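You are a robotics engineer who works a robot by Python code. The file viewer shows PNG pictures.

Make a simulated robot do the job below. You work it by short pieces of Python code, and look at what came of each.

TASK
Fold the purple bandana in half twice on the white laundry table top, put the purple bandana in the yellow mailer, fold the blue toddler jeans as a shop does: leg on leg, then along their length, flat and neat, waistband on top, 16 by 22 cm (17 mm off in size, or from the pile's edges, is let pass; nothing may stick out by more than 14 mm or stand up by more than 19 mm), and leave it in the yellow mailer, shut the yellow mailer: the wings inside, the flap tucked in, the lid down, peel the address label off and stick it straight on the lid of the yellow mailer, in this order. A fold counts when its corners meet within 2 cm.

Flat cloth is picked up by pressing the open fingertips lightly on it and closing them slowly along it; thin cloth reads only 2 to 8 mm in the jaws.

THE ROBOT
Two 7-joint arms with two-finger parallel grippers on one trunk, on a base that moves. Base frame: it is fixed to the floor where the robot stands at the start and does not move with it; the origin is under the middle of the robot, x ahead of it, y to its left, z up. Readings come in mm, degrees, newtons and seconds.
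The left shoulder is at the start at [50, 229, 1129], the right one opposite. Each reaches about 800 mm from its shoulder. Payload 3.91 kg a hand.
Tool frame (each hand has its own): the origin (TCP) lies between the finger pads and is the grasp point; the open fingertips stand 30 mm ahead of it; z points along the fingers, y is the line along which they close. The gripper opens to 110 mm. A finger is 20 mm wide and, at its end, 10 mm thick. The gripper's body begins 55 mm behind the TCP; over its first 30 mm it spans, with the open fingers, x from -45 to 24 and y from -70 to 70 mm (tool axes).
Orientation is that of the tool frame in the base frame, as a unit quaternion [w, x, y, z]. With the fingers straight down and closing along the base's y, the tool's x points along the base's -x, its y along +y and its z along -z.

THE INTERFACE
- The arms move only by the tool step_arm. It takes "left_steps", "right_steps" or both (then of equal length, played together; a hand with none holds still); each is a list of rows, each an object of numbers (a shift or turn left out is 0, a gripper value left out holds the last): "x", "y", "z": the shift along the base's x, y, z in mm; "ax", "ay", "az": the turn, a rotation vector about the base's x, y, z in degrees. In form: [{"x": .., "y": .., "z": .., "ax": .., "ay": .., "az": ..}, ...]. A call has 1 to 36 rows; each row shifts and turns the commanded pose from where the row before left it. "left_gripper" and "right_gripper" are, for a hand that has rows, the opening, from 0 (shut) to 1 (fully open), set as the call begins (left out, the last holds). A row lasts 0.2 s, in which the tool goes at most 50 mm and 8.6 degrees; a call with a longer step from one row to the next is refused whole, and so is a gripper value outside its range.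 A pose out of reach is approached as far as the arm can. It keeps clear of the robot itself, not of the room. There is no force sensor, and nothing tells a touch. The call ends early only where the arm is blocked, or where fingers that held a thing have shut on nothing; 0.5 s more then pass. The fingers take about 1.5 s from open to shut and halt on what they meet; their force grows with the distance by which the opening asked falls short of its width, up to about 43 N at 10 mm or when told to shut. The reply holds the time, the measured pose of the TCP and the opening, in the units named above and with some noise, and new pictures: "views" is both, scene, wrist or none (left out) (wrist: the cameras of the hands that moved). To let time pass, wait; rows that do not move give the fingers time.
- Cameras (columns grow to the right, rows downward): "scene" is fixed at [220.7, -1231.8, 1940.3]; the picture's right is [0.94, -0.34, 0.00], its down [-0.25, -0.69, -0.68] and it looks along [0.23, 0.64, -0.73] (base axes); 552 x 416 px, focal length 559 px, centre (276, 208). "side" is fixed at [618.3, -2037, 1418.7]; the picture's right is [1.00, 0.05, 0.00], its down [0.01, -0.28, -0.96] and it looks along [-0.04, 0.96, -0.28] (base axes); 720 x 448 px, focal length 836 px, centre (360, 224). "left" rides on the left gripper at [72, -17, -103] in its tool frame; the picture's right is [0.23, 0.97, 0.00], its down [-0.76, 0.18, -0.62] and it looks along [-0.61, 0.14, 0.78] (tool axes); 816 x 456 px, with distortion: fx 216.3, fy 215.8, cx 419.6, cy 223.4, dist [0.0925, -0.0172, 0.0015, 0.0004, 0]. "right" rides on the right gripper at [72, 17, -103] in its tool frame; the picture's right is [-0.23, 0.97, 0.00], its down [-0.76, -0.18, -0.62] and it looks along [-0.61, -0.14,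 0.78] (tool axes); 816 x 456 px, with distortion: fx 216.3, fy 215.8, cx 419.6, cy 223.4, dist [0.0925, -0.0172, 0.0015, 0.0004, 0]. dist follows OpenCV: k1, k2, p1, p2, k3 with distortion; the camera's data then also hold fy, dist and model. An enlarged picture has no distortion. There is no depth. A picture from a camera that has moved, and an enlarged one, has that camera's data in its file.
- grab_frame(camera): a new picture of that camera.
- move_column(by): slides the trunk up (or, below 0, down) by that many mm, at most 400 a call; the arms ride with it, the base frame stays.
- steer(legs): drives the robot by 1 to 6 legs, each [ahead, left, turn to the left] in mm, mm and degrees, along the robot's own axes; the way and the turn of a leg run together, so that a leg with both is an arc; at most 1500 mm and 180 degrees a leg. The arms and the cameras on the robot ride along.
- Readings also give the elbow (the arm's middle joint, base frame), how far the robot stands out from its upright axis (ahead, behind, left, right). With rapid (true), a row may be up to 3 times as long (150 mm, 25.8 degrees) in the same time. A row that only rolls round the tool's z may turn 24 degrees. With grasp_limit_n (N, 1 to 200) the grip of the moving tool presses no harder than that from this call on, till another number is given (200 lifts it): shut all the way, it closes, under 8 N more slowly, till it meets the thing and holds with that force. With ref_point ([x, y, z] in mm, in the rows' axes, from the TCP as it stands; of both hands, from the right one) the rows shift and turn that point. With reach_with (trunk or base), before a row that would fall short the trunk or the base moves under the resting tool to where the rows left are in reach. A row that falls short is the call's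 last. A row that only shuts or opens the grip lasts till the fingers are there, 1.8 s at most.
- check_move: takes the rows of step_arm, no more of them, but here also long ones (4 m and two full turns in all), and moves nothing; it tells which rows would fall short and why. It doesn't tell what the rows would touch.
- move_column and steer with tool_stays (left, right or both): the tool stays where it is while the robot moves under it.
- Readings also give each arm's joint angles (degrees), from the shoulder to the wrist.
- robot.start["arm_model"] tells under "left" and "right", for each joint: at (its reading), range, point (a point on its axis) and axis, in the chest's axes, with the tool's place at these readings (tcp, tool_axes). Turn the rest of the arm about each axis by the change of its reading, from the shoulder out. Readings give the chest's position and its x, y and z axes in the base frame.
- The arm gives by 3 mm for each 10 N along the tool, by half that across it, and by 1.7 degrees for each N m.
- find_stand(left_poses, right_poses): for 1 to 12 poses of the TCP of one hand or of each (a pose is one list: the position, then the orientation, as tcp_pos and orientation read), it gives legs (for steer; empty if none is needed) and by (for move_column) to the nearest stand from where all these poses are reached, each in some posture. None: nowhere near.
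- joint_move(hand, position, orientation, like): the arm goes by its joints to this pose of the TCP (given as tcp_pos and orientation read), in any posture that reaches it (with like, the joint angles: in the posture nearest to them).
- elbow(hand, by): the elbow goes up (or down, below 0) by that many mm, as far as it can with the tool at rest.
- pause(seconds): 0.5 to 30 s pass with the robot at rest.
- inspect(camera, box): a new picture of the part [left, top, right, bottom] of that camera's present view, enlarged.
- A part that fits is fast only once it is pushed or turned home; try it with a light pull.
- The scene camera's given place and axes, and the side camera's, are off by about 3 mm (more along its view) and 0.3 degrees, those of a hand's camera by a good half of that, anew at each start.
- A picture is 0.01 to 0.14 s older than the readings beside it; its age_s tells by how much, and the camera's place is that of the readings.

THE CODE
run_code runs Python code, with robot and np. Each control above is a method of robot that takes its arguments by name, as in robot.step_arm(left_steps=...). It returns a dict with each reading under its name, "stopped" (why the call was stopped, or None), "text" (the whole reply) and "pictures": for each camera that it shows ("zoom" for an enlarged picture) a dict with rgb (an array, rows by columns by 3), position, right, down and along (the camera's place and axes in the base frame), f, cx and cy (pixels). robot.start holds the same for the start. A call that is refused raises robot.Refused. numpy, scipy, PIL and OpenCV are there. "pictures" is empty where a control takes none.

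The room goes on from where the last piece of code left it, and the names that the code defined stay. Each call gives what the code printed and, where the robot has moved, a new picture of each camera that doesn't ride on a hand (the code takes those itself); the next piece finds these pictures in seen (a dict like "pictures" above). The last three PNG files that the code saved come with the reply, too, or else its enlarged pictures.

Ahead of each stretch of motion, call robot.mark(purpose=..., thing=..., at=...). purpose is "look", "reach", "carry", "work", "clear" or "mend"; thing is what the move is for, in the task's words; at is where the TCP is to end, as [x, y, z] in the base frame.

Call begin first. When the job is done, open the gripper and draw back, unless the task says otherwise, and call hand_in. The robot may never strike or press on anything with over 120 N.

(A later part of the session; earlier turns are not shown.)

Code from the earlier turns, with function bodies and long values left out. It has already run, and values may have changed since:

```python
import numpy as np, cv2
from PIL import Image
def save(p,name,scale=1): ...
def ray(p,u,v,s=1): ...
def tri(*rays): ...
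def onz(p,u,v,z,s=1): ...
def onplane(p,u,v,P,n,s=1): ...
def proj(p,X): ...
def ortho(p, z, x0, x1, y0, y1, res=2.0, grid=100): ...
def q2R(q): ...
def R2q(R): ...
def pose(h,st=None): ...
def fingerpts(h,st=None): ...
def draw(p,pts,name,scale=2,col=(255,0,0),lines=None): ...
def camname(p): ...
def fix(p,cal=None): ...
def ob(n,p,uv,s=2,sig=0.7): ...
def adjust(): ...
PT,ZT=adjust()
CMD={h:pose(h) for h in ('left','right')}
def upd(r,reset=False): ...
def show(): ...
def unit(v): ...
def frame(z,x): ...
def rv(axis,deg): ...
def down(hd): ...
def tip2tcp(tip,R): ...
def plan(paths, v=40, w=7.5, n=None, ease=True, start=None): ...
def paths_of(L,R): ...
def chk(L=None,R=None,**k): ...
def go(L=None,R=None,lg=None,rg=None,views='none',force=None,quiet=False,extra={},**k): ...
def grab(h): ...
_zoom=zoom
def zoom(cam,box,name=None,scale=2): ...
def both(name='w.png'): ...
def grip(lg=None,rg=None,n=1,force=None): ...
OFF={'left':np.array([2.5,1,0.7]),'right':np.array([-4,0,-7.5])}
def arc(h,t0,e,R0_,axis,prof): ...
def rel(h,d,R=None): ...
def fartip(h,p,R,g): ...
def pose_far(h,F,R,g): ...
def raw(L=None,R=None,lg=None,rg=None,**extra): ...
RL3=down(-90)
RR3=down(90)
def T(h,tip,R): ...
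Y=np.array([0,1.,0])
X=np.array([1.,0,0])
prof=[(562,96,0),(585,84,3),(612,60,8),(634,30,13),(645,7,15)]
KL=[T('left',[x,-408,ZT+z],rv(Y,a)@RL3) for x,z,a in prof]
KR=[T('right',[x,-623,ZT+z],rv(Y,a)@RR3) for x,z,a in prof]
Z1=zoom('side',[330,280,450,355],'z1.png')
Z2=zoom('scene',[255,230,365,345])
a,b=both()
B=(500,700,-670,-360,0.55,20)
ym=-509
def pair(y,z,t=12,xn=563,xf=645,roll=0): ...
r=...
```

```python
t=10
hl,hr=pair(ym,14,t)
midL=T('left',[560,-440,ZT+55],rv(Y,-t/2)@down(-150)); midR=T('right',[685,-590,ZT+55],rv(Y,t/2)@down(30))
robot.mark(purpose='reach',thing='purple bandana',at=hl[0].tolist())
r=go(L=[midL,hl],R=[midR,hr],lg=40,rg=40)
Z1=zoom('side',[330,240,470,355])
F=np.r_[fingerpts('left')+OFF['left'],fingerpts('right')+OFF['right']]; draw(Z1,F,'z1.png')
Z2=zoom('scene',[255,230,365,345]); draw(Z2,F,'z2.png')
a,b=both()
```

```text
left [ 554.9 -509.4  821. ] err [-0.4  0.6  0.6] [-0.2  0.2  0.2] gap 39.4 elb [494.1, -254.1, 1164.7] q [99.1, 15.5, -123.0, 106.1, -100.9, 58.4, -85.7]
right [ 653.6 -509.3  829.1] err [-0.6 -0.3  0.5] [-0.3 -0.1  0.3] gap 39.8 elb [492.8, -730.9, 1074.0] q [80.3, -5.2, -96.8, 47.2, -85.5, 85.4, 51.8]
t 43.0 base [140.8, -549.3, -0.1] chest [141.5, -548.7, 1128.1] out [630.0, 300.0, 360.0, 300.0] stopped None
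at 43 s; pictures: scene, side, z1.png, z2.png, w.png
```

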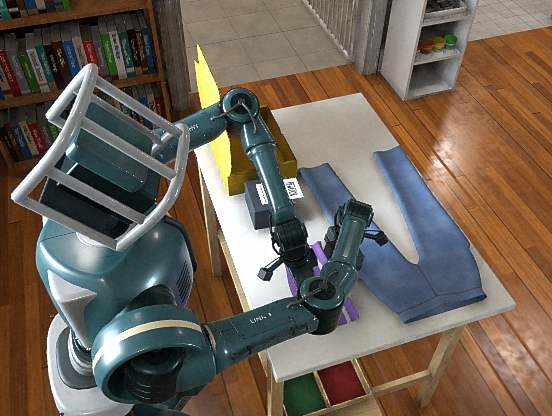

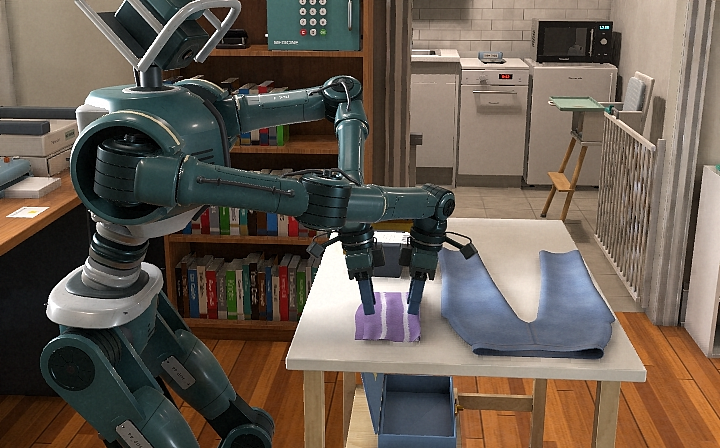

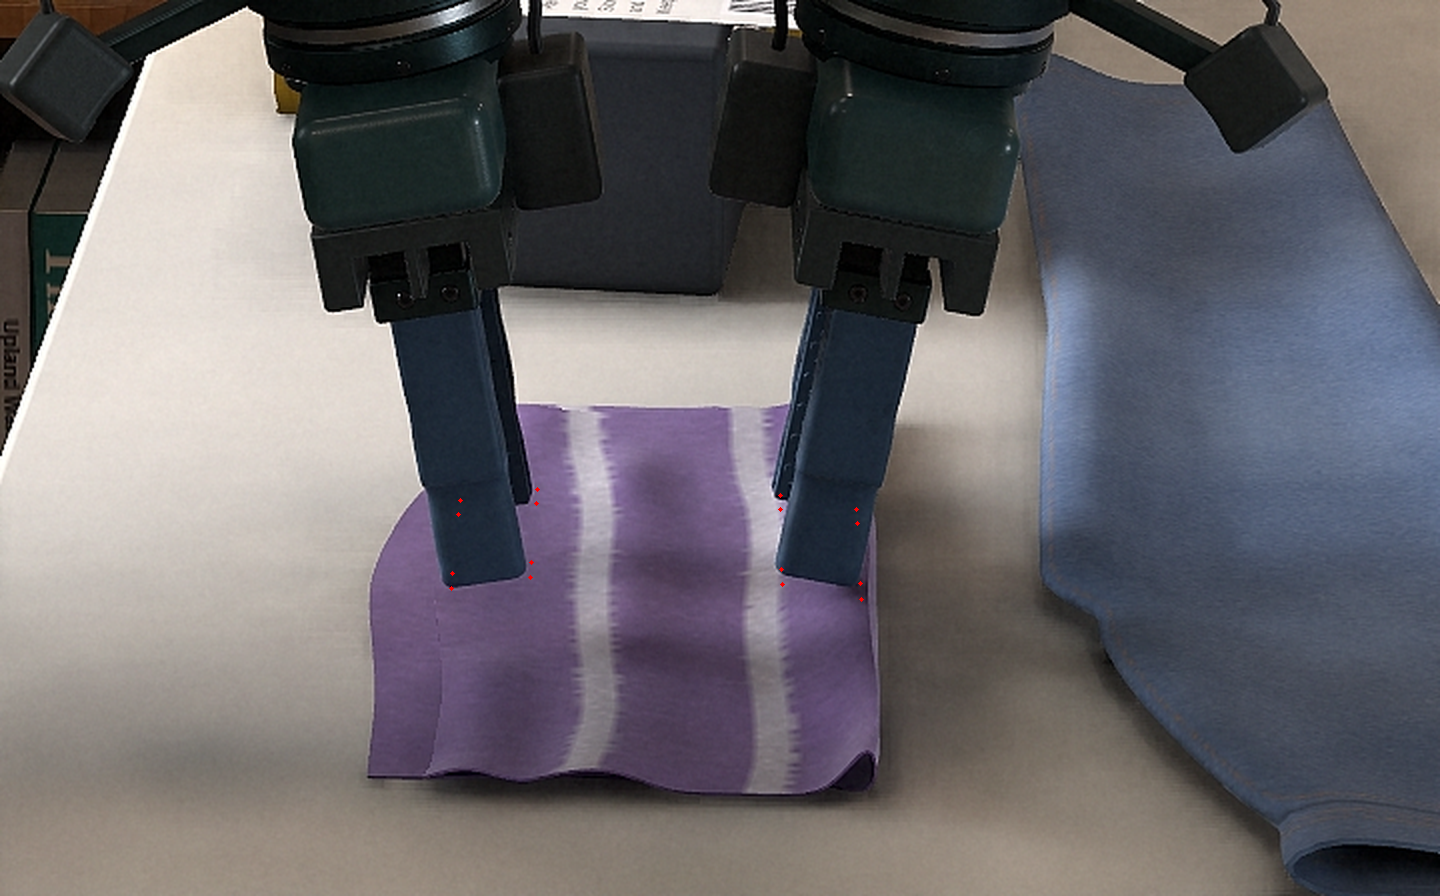

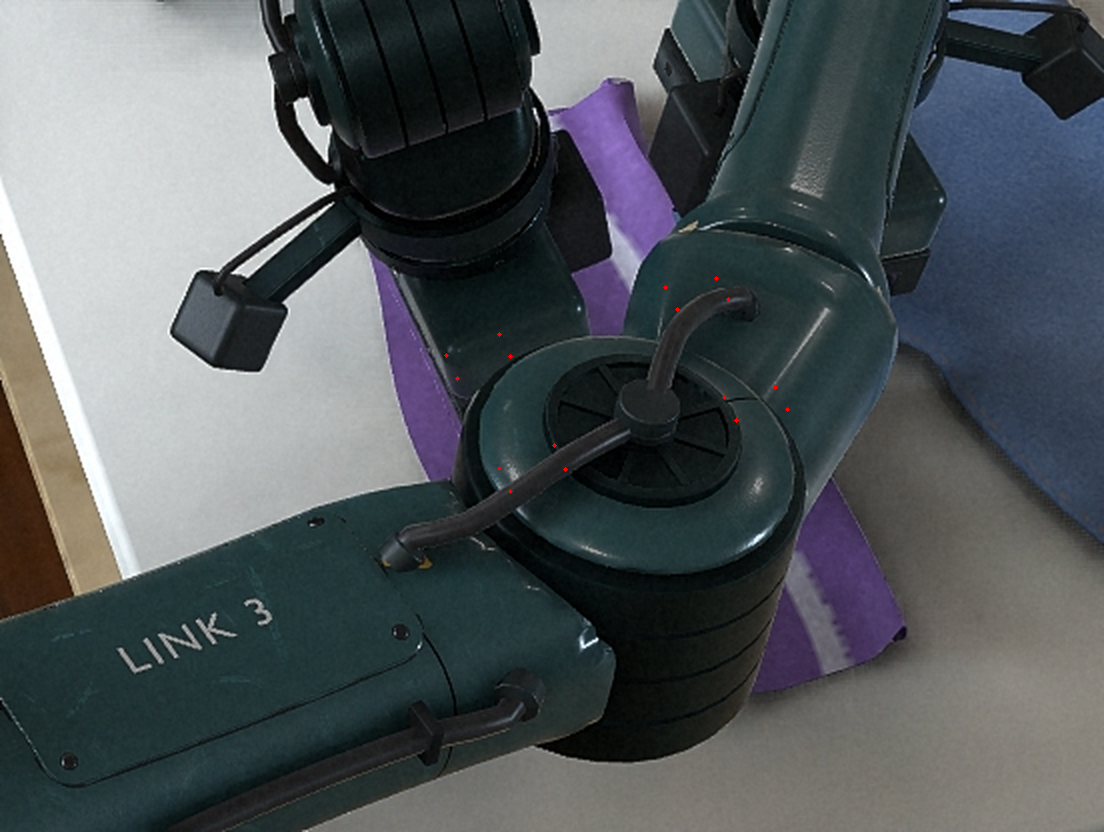

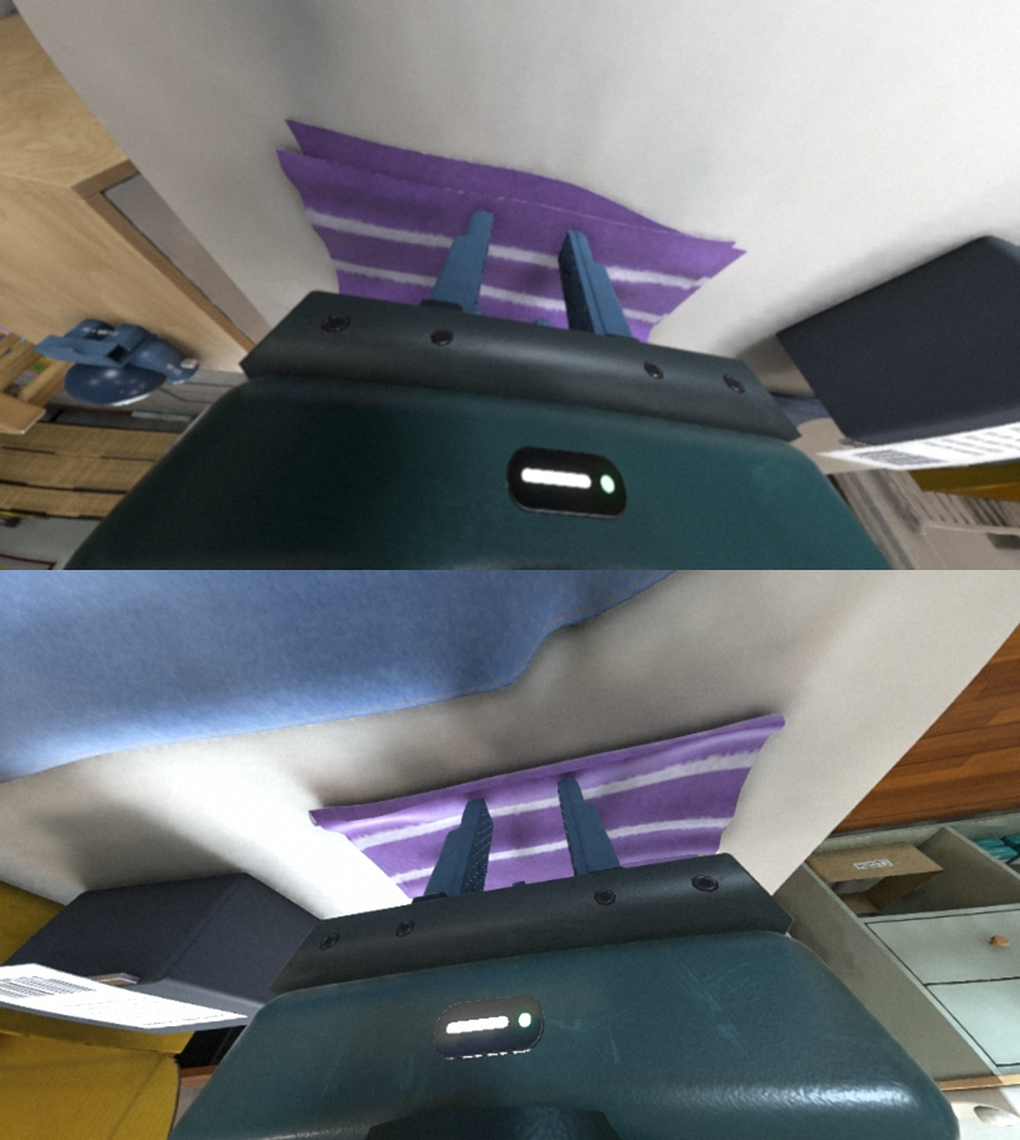

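```python
def rawcam(p):
    return p
a0=grab('left'); b0=grab('right')
for nm,c in (('cal',a),('raw',a0)):
    P=np.array([onz(c,u,v,ZT+1.5,1.25) for u,v in [(286,120),(276,151),(735,241),(746,251)]]); print(nm,P,P[:,1].mean(),pose('left')[0])
for nm,c in (('cal',b),('raw',b0)):
    P=np.array([onz(c,u,v-570,ZT+5+7,1.25) for u,v in [(311,816),(784,720)]]); print(nm,P,P[:,1].mean(),pose('right')[0])
Za_=_zoom('left',[340,140,520,240]); Za_['hand']='left'; draw(Za_,fingerpts('left'),'z1.png',1.4)
Zb_=_zoom('right',[320,140,500,240]); Zb_['hand']='right'; draw(Zb_,fingerpts('right'),'z2.png',1.4)
```

```text
cal [[ 535.6 -627.3  779.1]
 [ 552.5 -637.8  779.1]
 [ 542.2 -387.8  779.1]
 [ 547.2 -376.1  779.1]] -507.25 [ 554.9 -509.4  821. ]
raw [[ 536.4 -621.5  779.1]
 [ 552.8 -631.7  779.1]
 [ 543.3 -387.4  779.1]
 [ 548.3 -375.9  779.1]] -504.125 [ 554.9 -509.4  821. ]
cal [[ 664.1 -388.1  789.6]
 [ 658.1 -636.4  789.6]] -512.25 [ 653.6 -509.3  829.1]
raw [[ 662.7 -387.1  789.6]
 [ 657.  -634.6  789.6]] -510.85 [ 653.6 -509.3  829.1]
at 43 s; pictures: z1.png, z2.png
```

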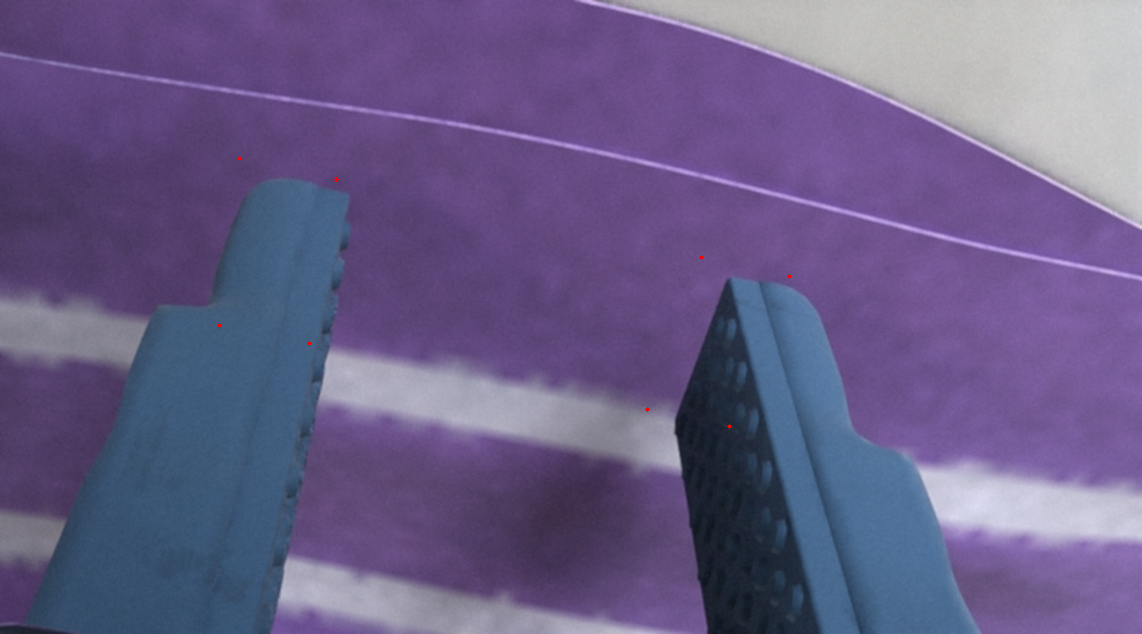

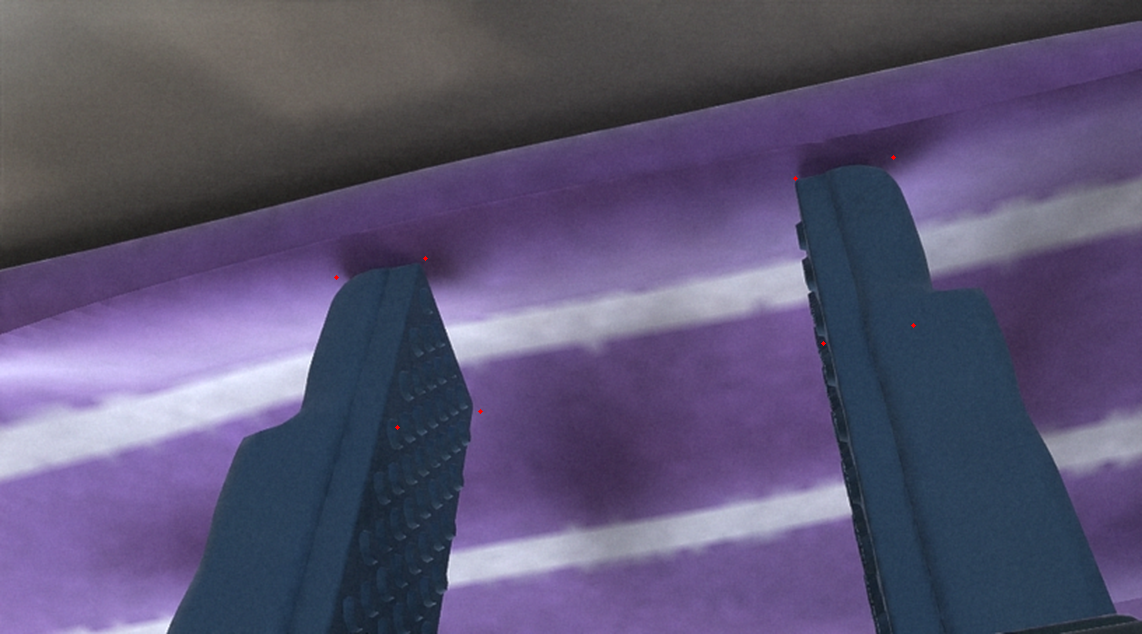

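```python
qL=CMD['left'][0]+[2,2,0]; qL[2]=807.3; qR=CMD['right'][0]+[-1,-1,0]; qR[2]=812.0
r=go(L=[(qL+[0,0,5],hl[1]),(qL,hl[1])],R=[(qR+[0,0,5],hr[1]),(qR,hr[1])],n=3,ease=False)
```

```text
left [ 556.7 -506.7  810.2] err [-0.6  1.3  2.9] [-0.1  0.1  0.2] gap 39.4 elb [494.9, -254.9, 1157.9] q [97.7, 15.4, -123.8, 104.9, -102.3, 57.5, -85.8]
right [ 653.3 -509.5  817.3] err [0.1 0.5 5.3] [-0.4 -0.4  0.2] gap 39.8 elb [491.0, -728.1, 1067.9] q [79.0, -5.8, -97.3, 45.7, -86.1, 84.4, 51.1]
t 43.9 base [140.8, -549.3, -0.1] chest [140.2, -548.9, 1128.4] out [630.0, 300.0, 360.0, 300.0] stopped None
at 44 s; pictures: scene, side
```

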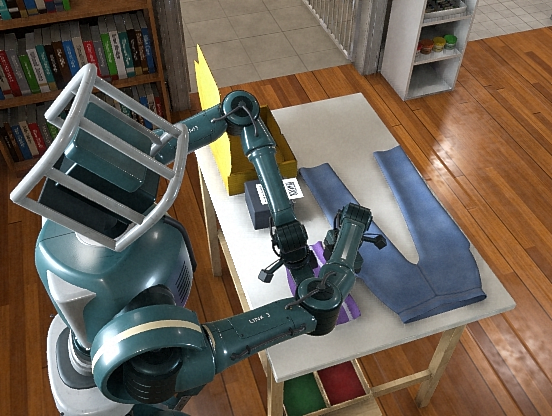

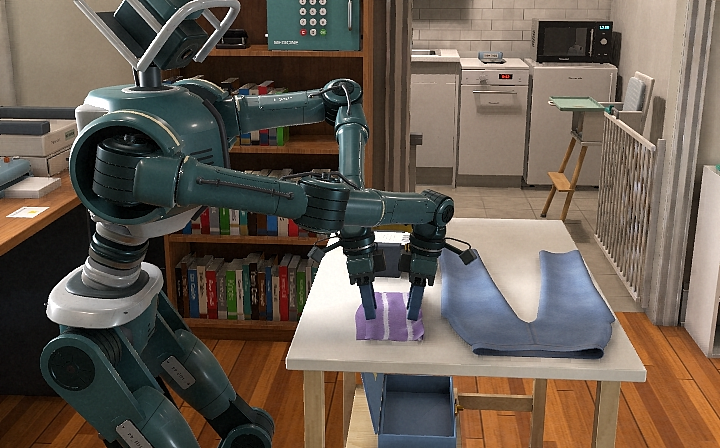

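```python
robot.mark(purpose='work',thing='purple bandana',at=CMD['left'][0].tolist())
r=raw(L=[rel('left',[0,0,0])]*4,R=[rel('right',[0,0,2])]*4,lg=0,rg=0)
Z1=zoom('side',[330,260,450,355],'z1.png')
a,b=both()
B=(500,700,-670,-360,0.55,20)
Image.fromarray(np.vstack([np.hstack([ortho(Z1,ZT+2,*B),ortho(Z1,ZT+2,*B)*0]),np.hstack([ortho(a,ZT+2,*B),ortho(b,ZT+9,*B)])])).save('o1.png')
```

```text
left [ 557.4 -507.5  810. ] err [0.1 0.5 2.7] [ 0.1 -0.1 -0.1] gap 2.7 elb [495.0, -256.1, 1157.9] q [97.8, 15.2, -123.8, 104.9, -102.4, 57.7, -85.9]
right [ 653.1 -509.6  817.4] err [-0.1  0.4  3.4] [0.1 0.1 0.1] gap 3.4 elb [492.2, -729.0, 1067.1] q [79.0, -5.5, -97.1, 45.8, -85.8, 84.4, 50.8]
t 45.1 base [140.8, -549.3, -0.1] chest [140.8, -548.8, 1128.1] out [630.0, 300.0, 360.0, 300.0] stopped None
at 45 s; pictures: scene, side, z1.png, w.png, o1.png
```

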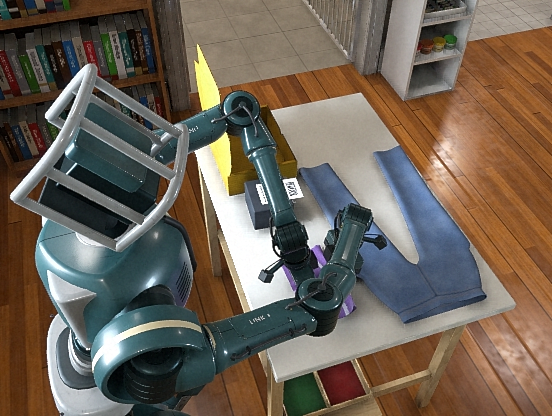

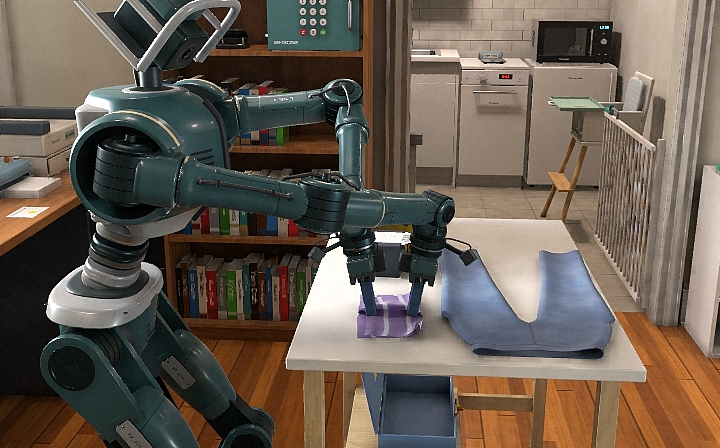

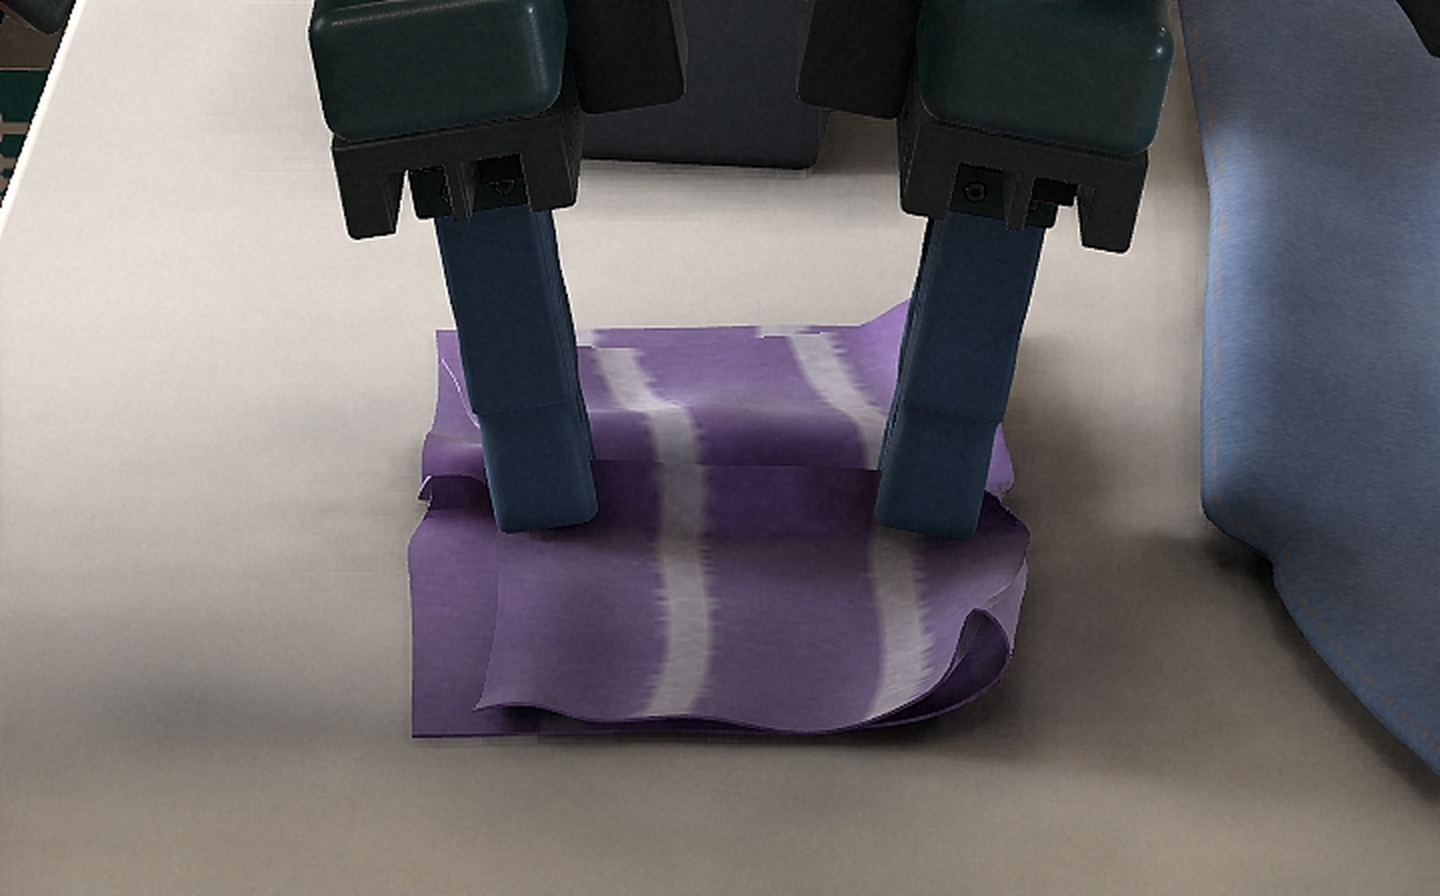

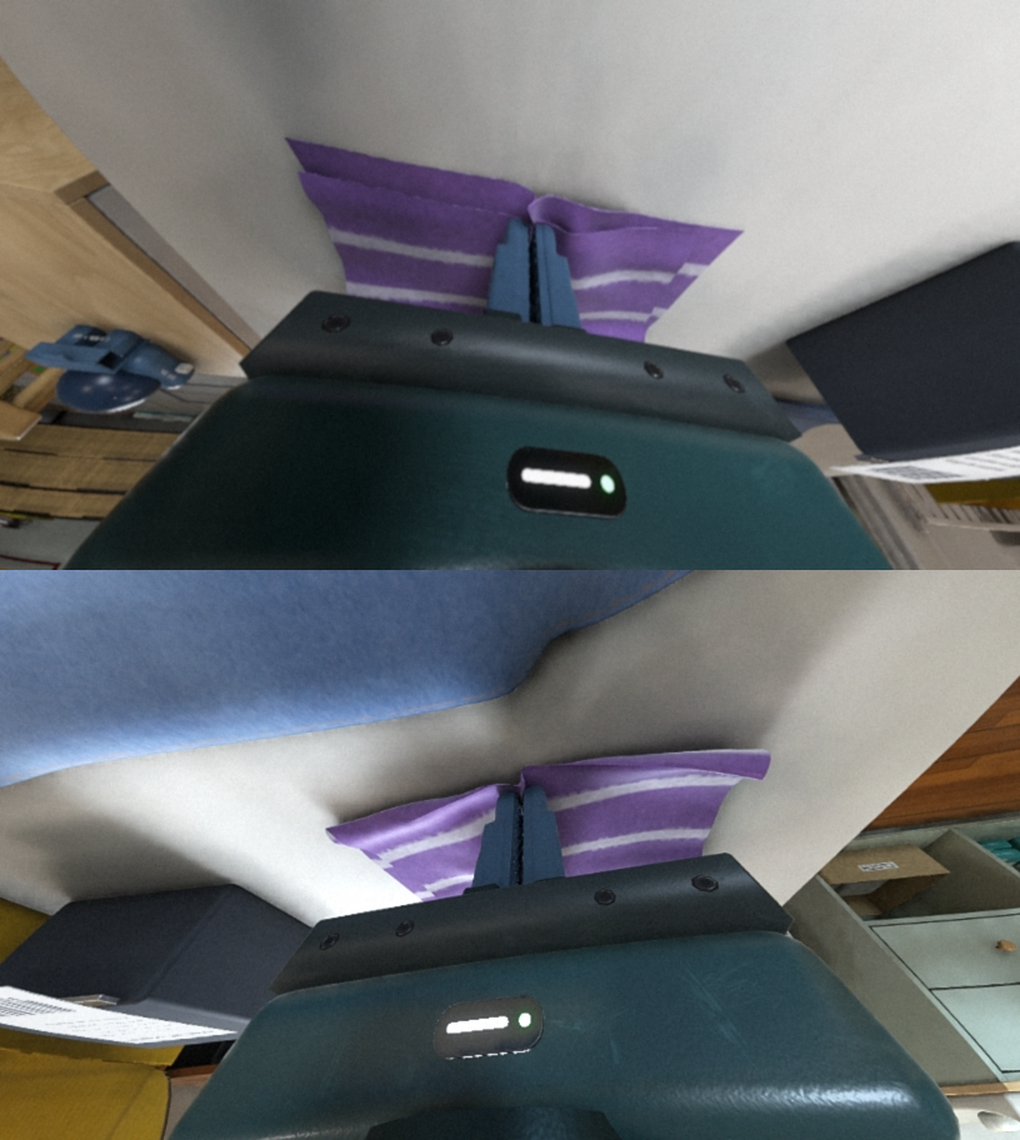

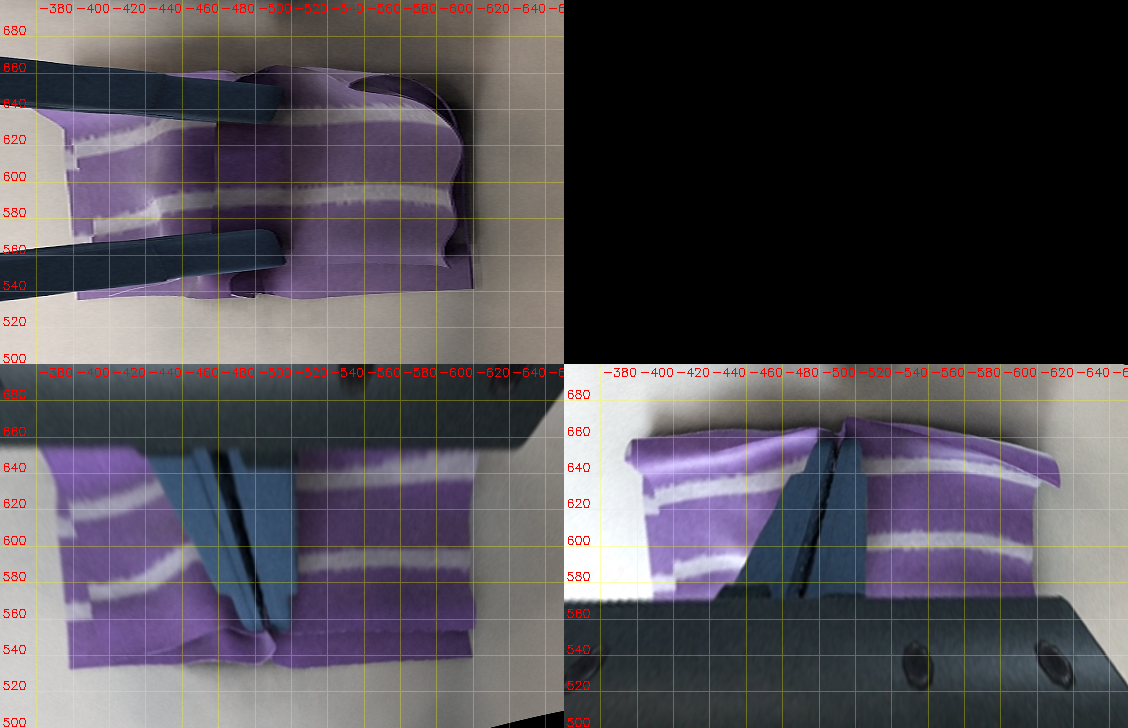

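```python
robot.mark(purpose='work',thing='purple bandana',at=rel('left',[0,0,122])[0].tolist())
r=go(L=[rel('left',[0,0,122])],R=[rel('right',[0,0,122.5])],v=25)
Z1=zoom('side',[330,255,450,345],'z1.png')
Z2=zoom('scene',[255,200,365,330],'z2.png')
a,b=both()
```

```text
left [ 556.9 -507.2  930.1] err [-0.4  0.8  0.8] [0.2 0.1 0. ] gap 2.7 elb [473.9, -232.0, 1226.9] q [110.7, 19.9, -114.8, 110.3, -87.5, 67.1, -92.2]
right [ 652.2 -509.9  937.1] err [-1.   0.1  0.6] [0.  0.3 0.3] gap 1.7 elb [499.9, -746.2, 1130.1] q [90.1, -2.4, -91.6, 53.3, -80.4, 94.6, 55.5]
t 47.0 base [140.8, -549.3, -0.1] chest [141.7, -548.8, 1130.1] out [630.0, 300.0, 380.0, 300.0] stopped None
at 48 s; pictures: scene, side, z1.png, z2.png, w.png
```

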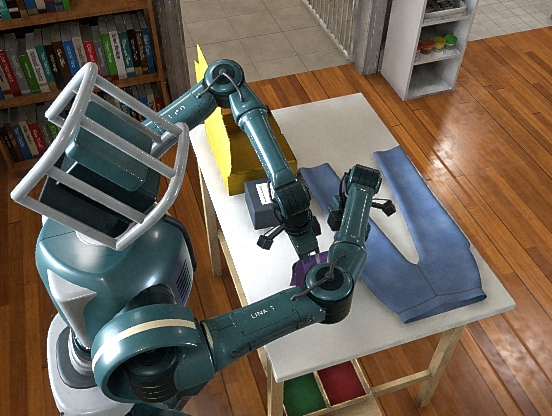

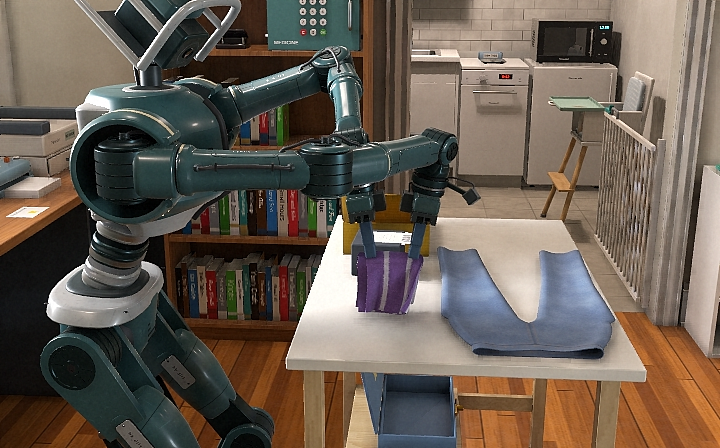

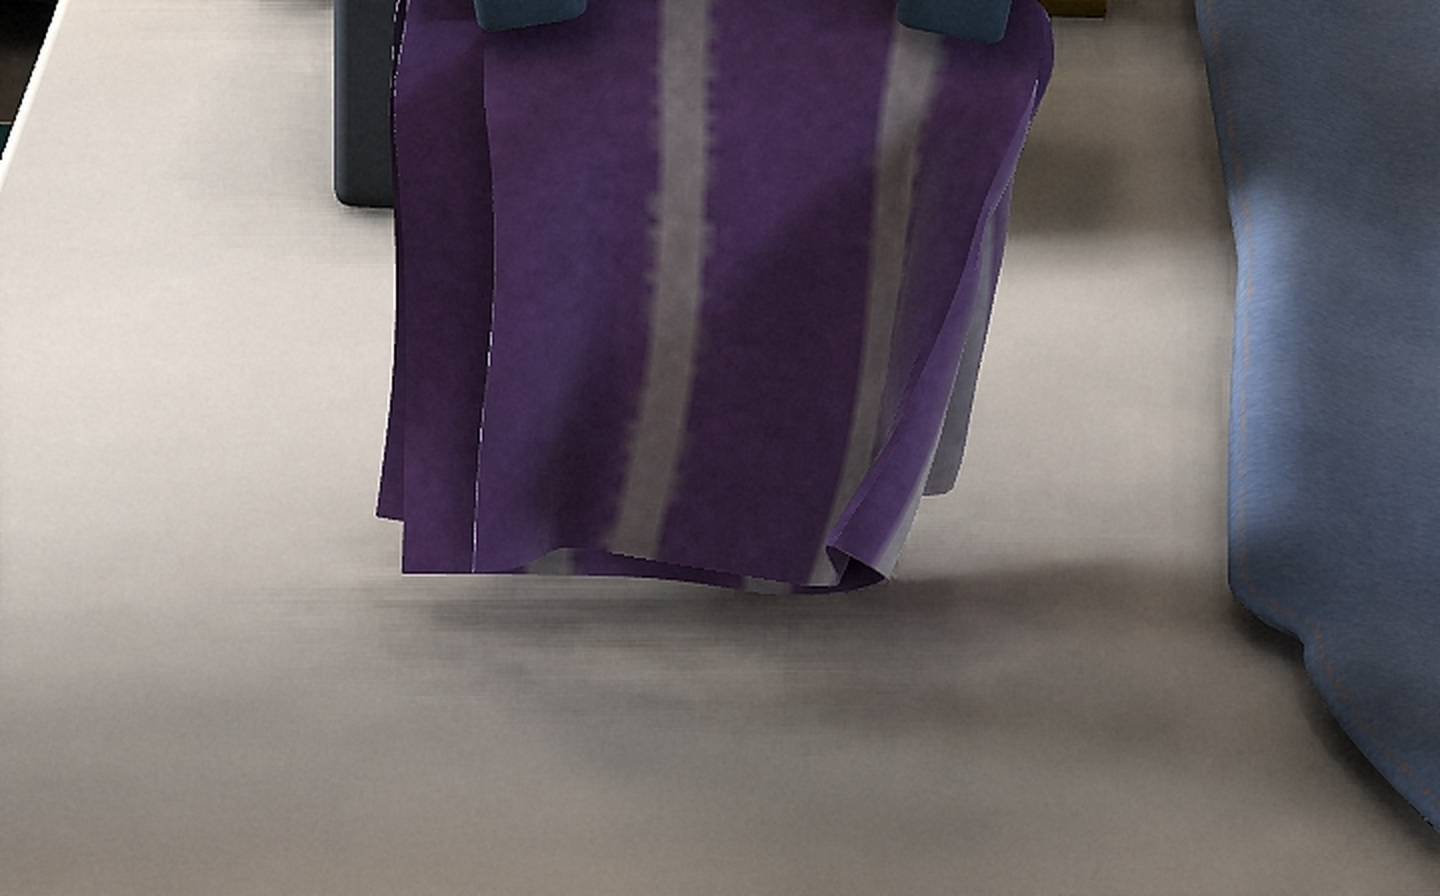

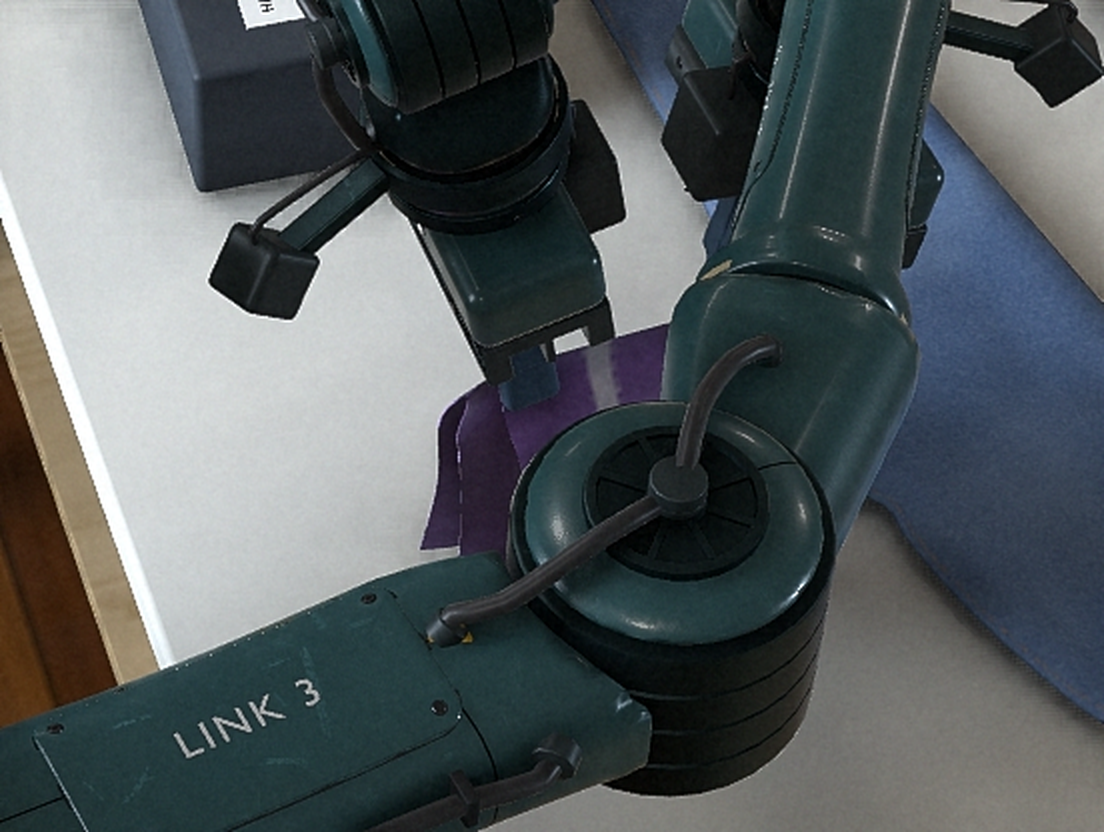

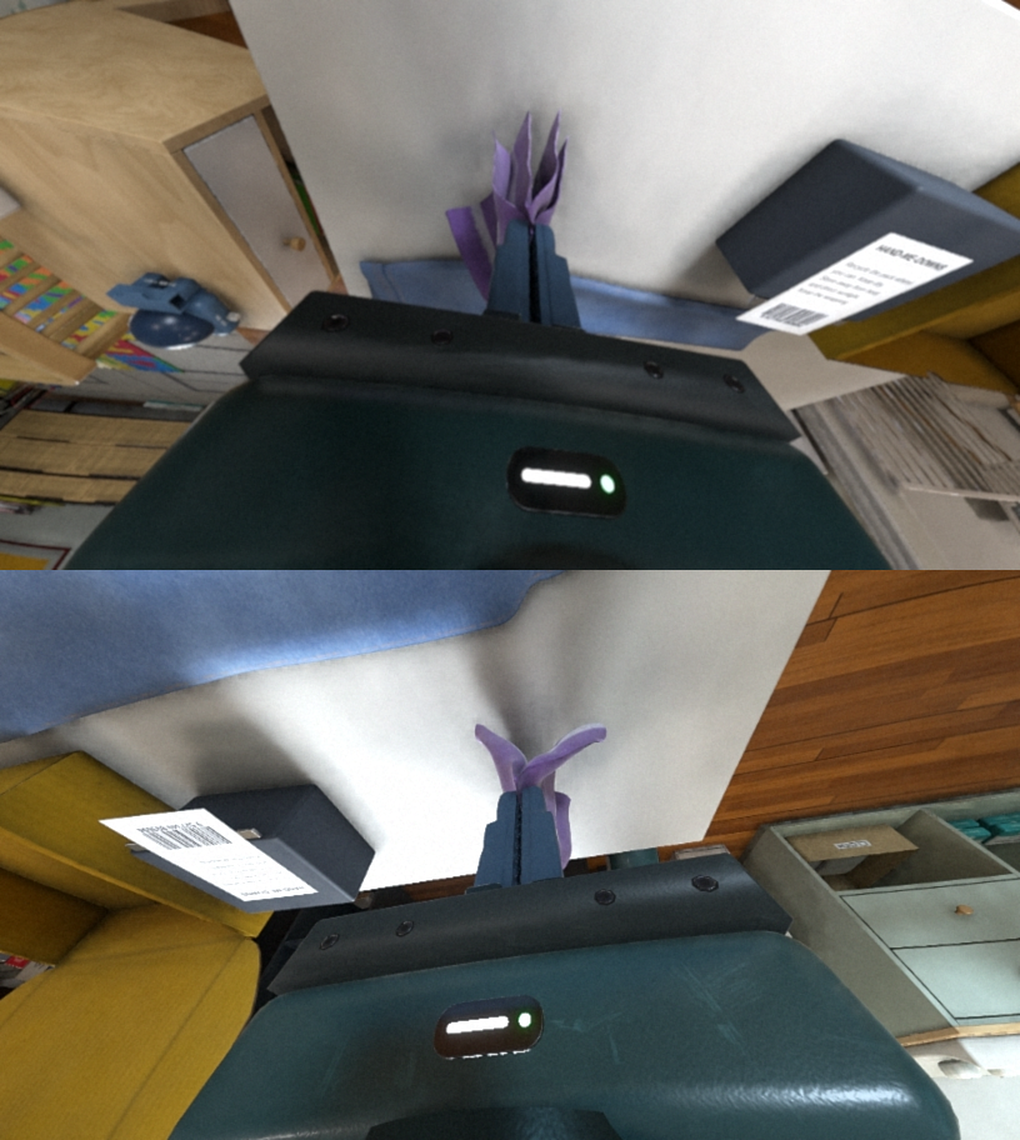

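```python
p0L,p0R=CMD['left'][0].copy(),CMD['right'][0].copy()
zL,zR=810.0,817.4   # told TCP heights at contact
def two(y,z,roll=0,dx=0):
    out=[]
    for p0,Rm,zc,dy in ((p0L,hl[1],zL,0),(p0R,hr[1],zR,-2)):
        tip=np.array([p0[0]+dx,y+dy,zc+z])+Rm[:,2]*30; R2=rv(X,roll)@Rm
        out.append((tip2tcp(tip,R2),R2))
    return out
prof=[(-570,126,0),(-632,120,0),(-612,101,0),(-585,88,-1),(-553,60,-3),(-528,30,-5),(-514,5,-6)]
KK=[two(*p) for p in prof]; KL=[k[0] for k in KK]; KR=[k[1] for k in KK]
robot.mark(purpose='work',thing='purple bandana',at=KL[-1][0].tolist())
r=chk(L=KL,R=KR,v=20)
if 'every row' in r['text']:
    r=go(L=KL,R=KR,v=20)
Z1=zoom('side',[330,270,450,355],'z1.png')
Z2=zoom('scene',[255,230,365,345],'z2.png')
a,b=both()
```

```text
17 rows: every row is in reach
left [ 556.6 -509.7  815.9] err [-0.7  1.2  1.1] [ 0.  -0.  -0.2] gap 2.7 elb [489.8, -235.9, 1158.9] q [97.8, 18.9, -123.4, 107.3, -104.3, 52.6, -85.6]
right [ 652.8 -513.1  823.3] err [-0.4 -0.2  1.1] [ 0.1 -0.1  0.1] gap 1.7 elb [489.0, -712.0, 1073.0] q [79.9, -8.7, -98.7, 42.6, -87.4, 88.6, 52.0]
t 52.2 base [140.8, -549.3, -0.1] chest [141.7, -548.9, 1129.6] out [630.0, 300.0, 380.0, 300.0] stopped None
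at 52 s; pictures: scene, side, z1.png, z2.png, w.png
```

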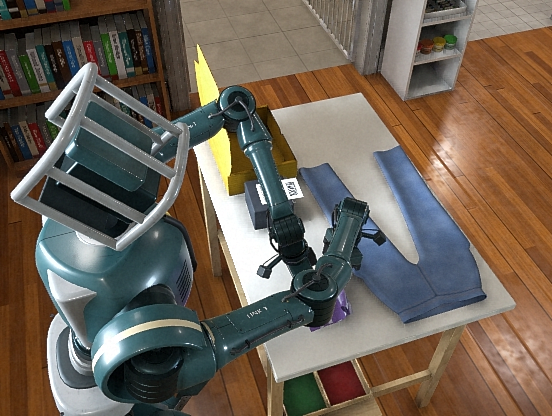

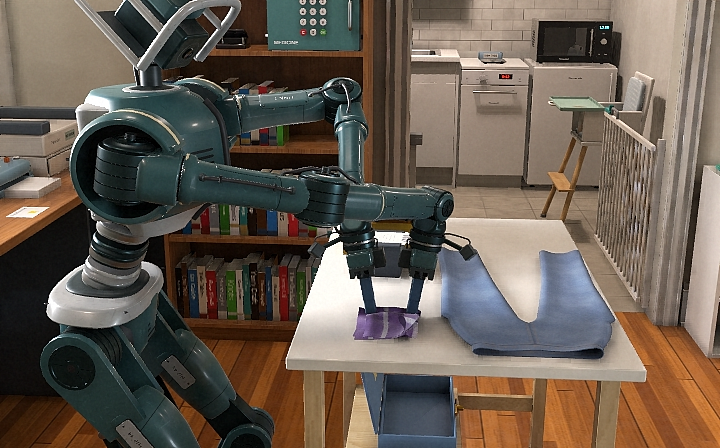

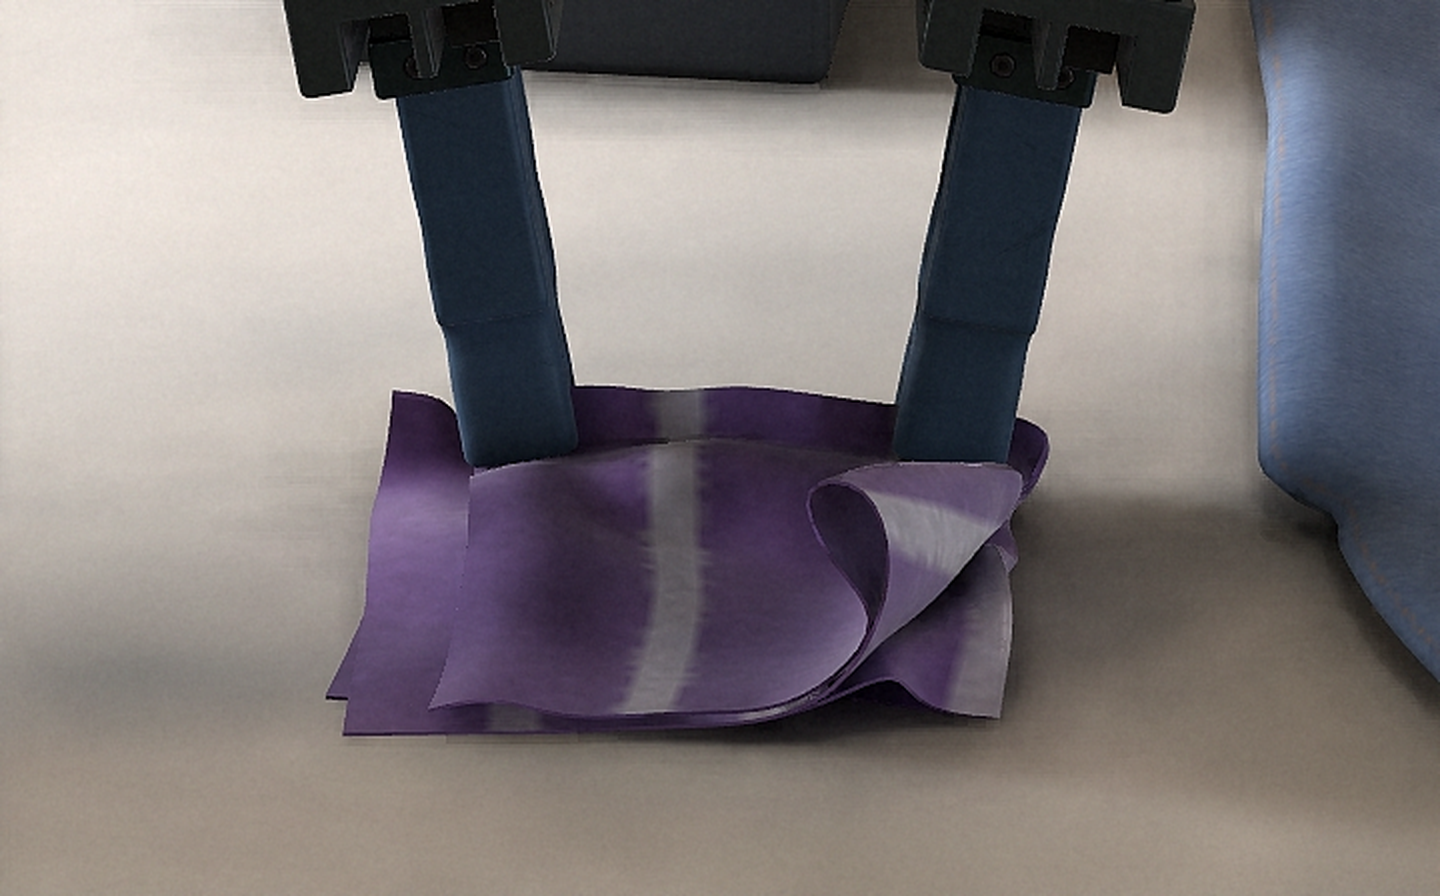

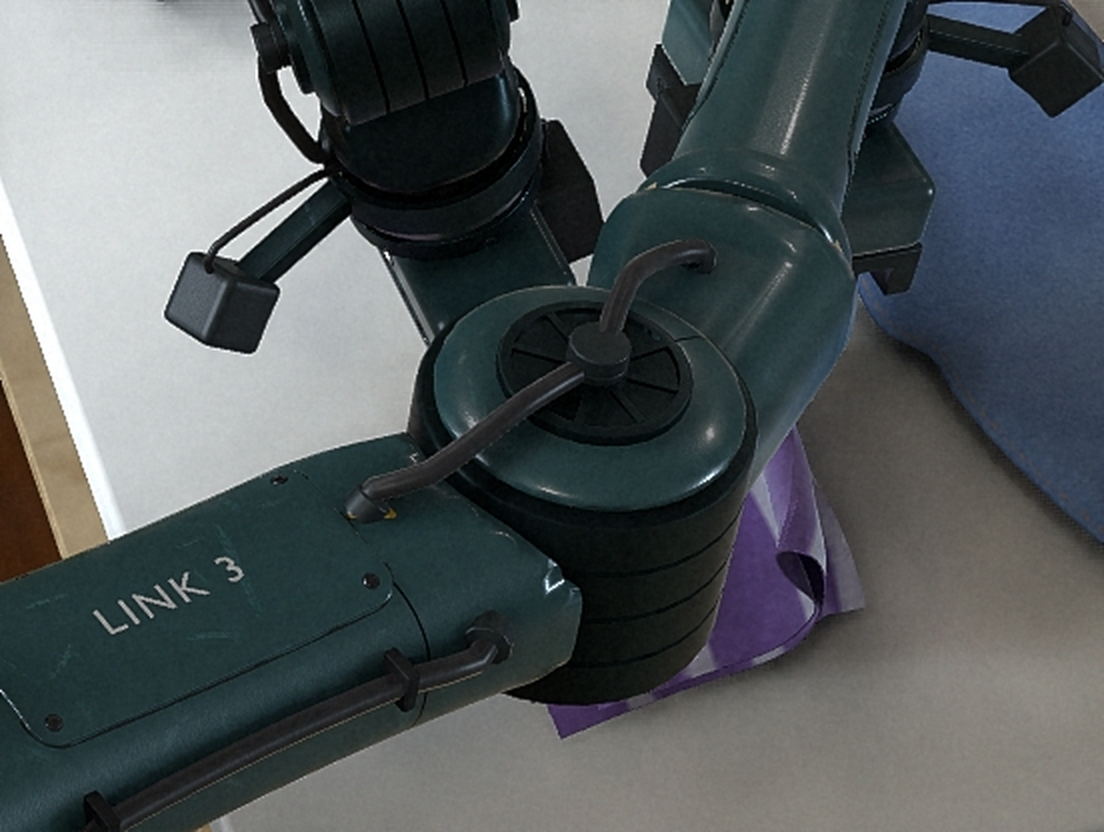

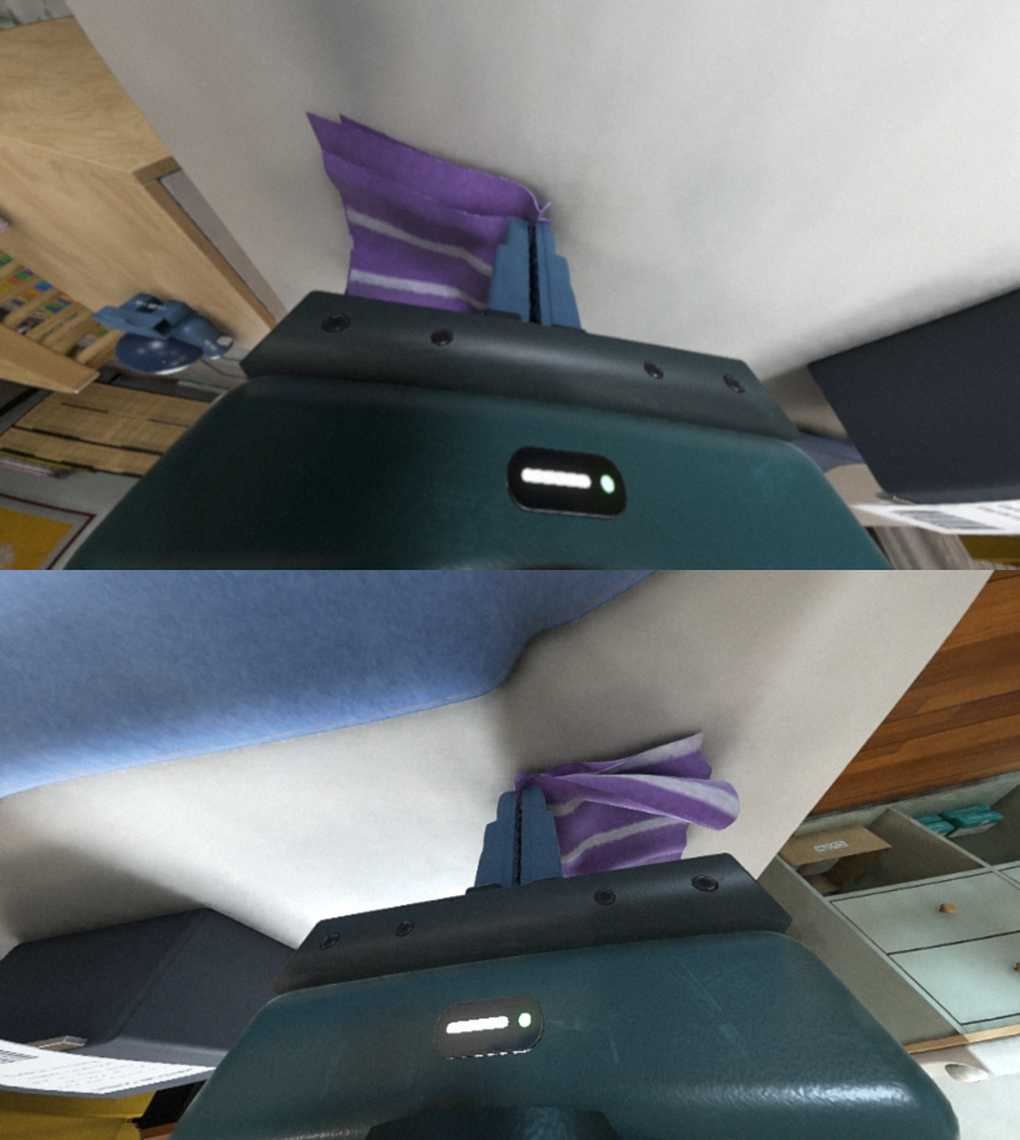

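```python
robot.mark(purpose='clear',thing='purple bandana',at=rel('left',[0,8,45])[0].tolist())
r=go(L=[rel('left',[0,1,4]),rel('left',[0,5,20]),rel('left',[0,8,45])],R=[rel('right',[0,1,4]),rel('right',[0,5,20]),rel('right',[0,8,45])],lg=34,rg=34,v=12)
Z1=zoom('side',[330,280,450,355],'z1.png')
Z2=zoom('scene',[275,265,365,345],'z2.png')
a,b=both()
```

```text
left [ 556.1 -501.7  860.7] err [-1.2  1.2  0.9] [ 0.  -0.  -0.2] gap 33.7 elb [481.0, -222.0, 1190.0] q [104.2, 21.7, -121.5, 111.2, -98.0, 54.9, -88.3]
right [ 653.3 -505.1  868.1] err [ 0.1 -0.2  0.9] [ 0.1 -0.1  0.1] gap 33.7 elb [493.2, -712.8, 1096.1] q [84.3, -8.7, -96.6, 44.6, -85.5, 92.6, 53.7]
t 53.9 base [140.8, -549.3, -0.1] chest [141.8, -548.8, 1128.5] out [630.0, 300.0, 400.0, 300.0] stopped None
at 54 s; pictures: scene, side, z1.png, z2.png, w.png
```

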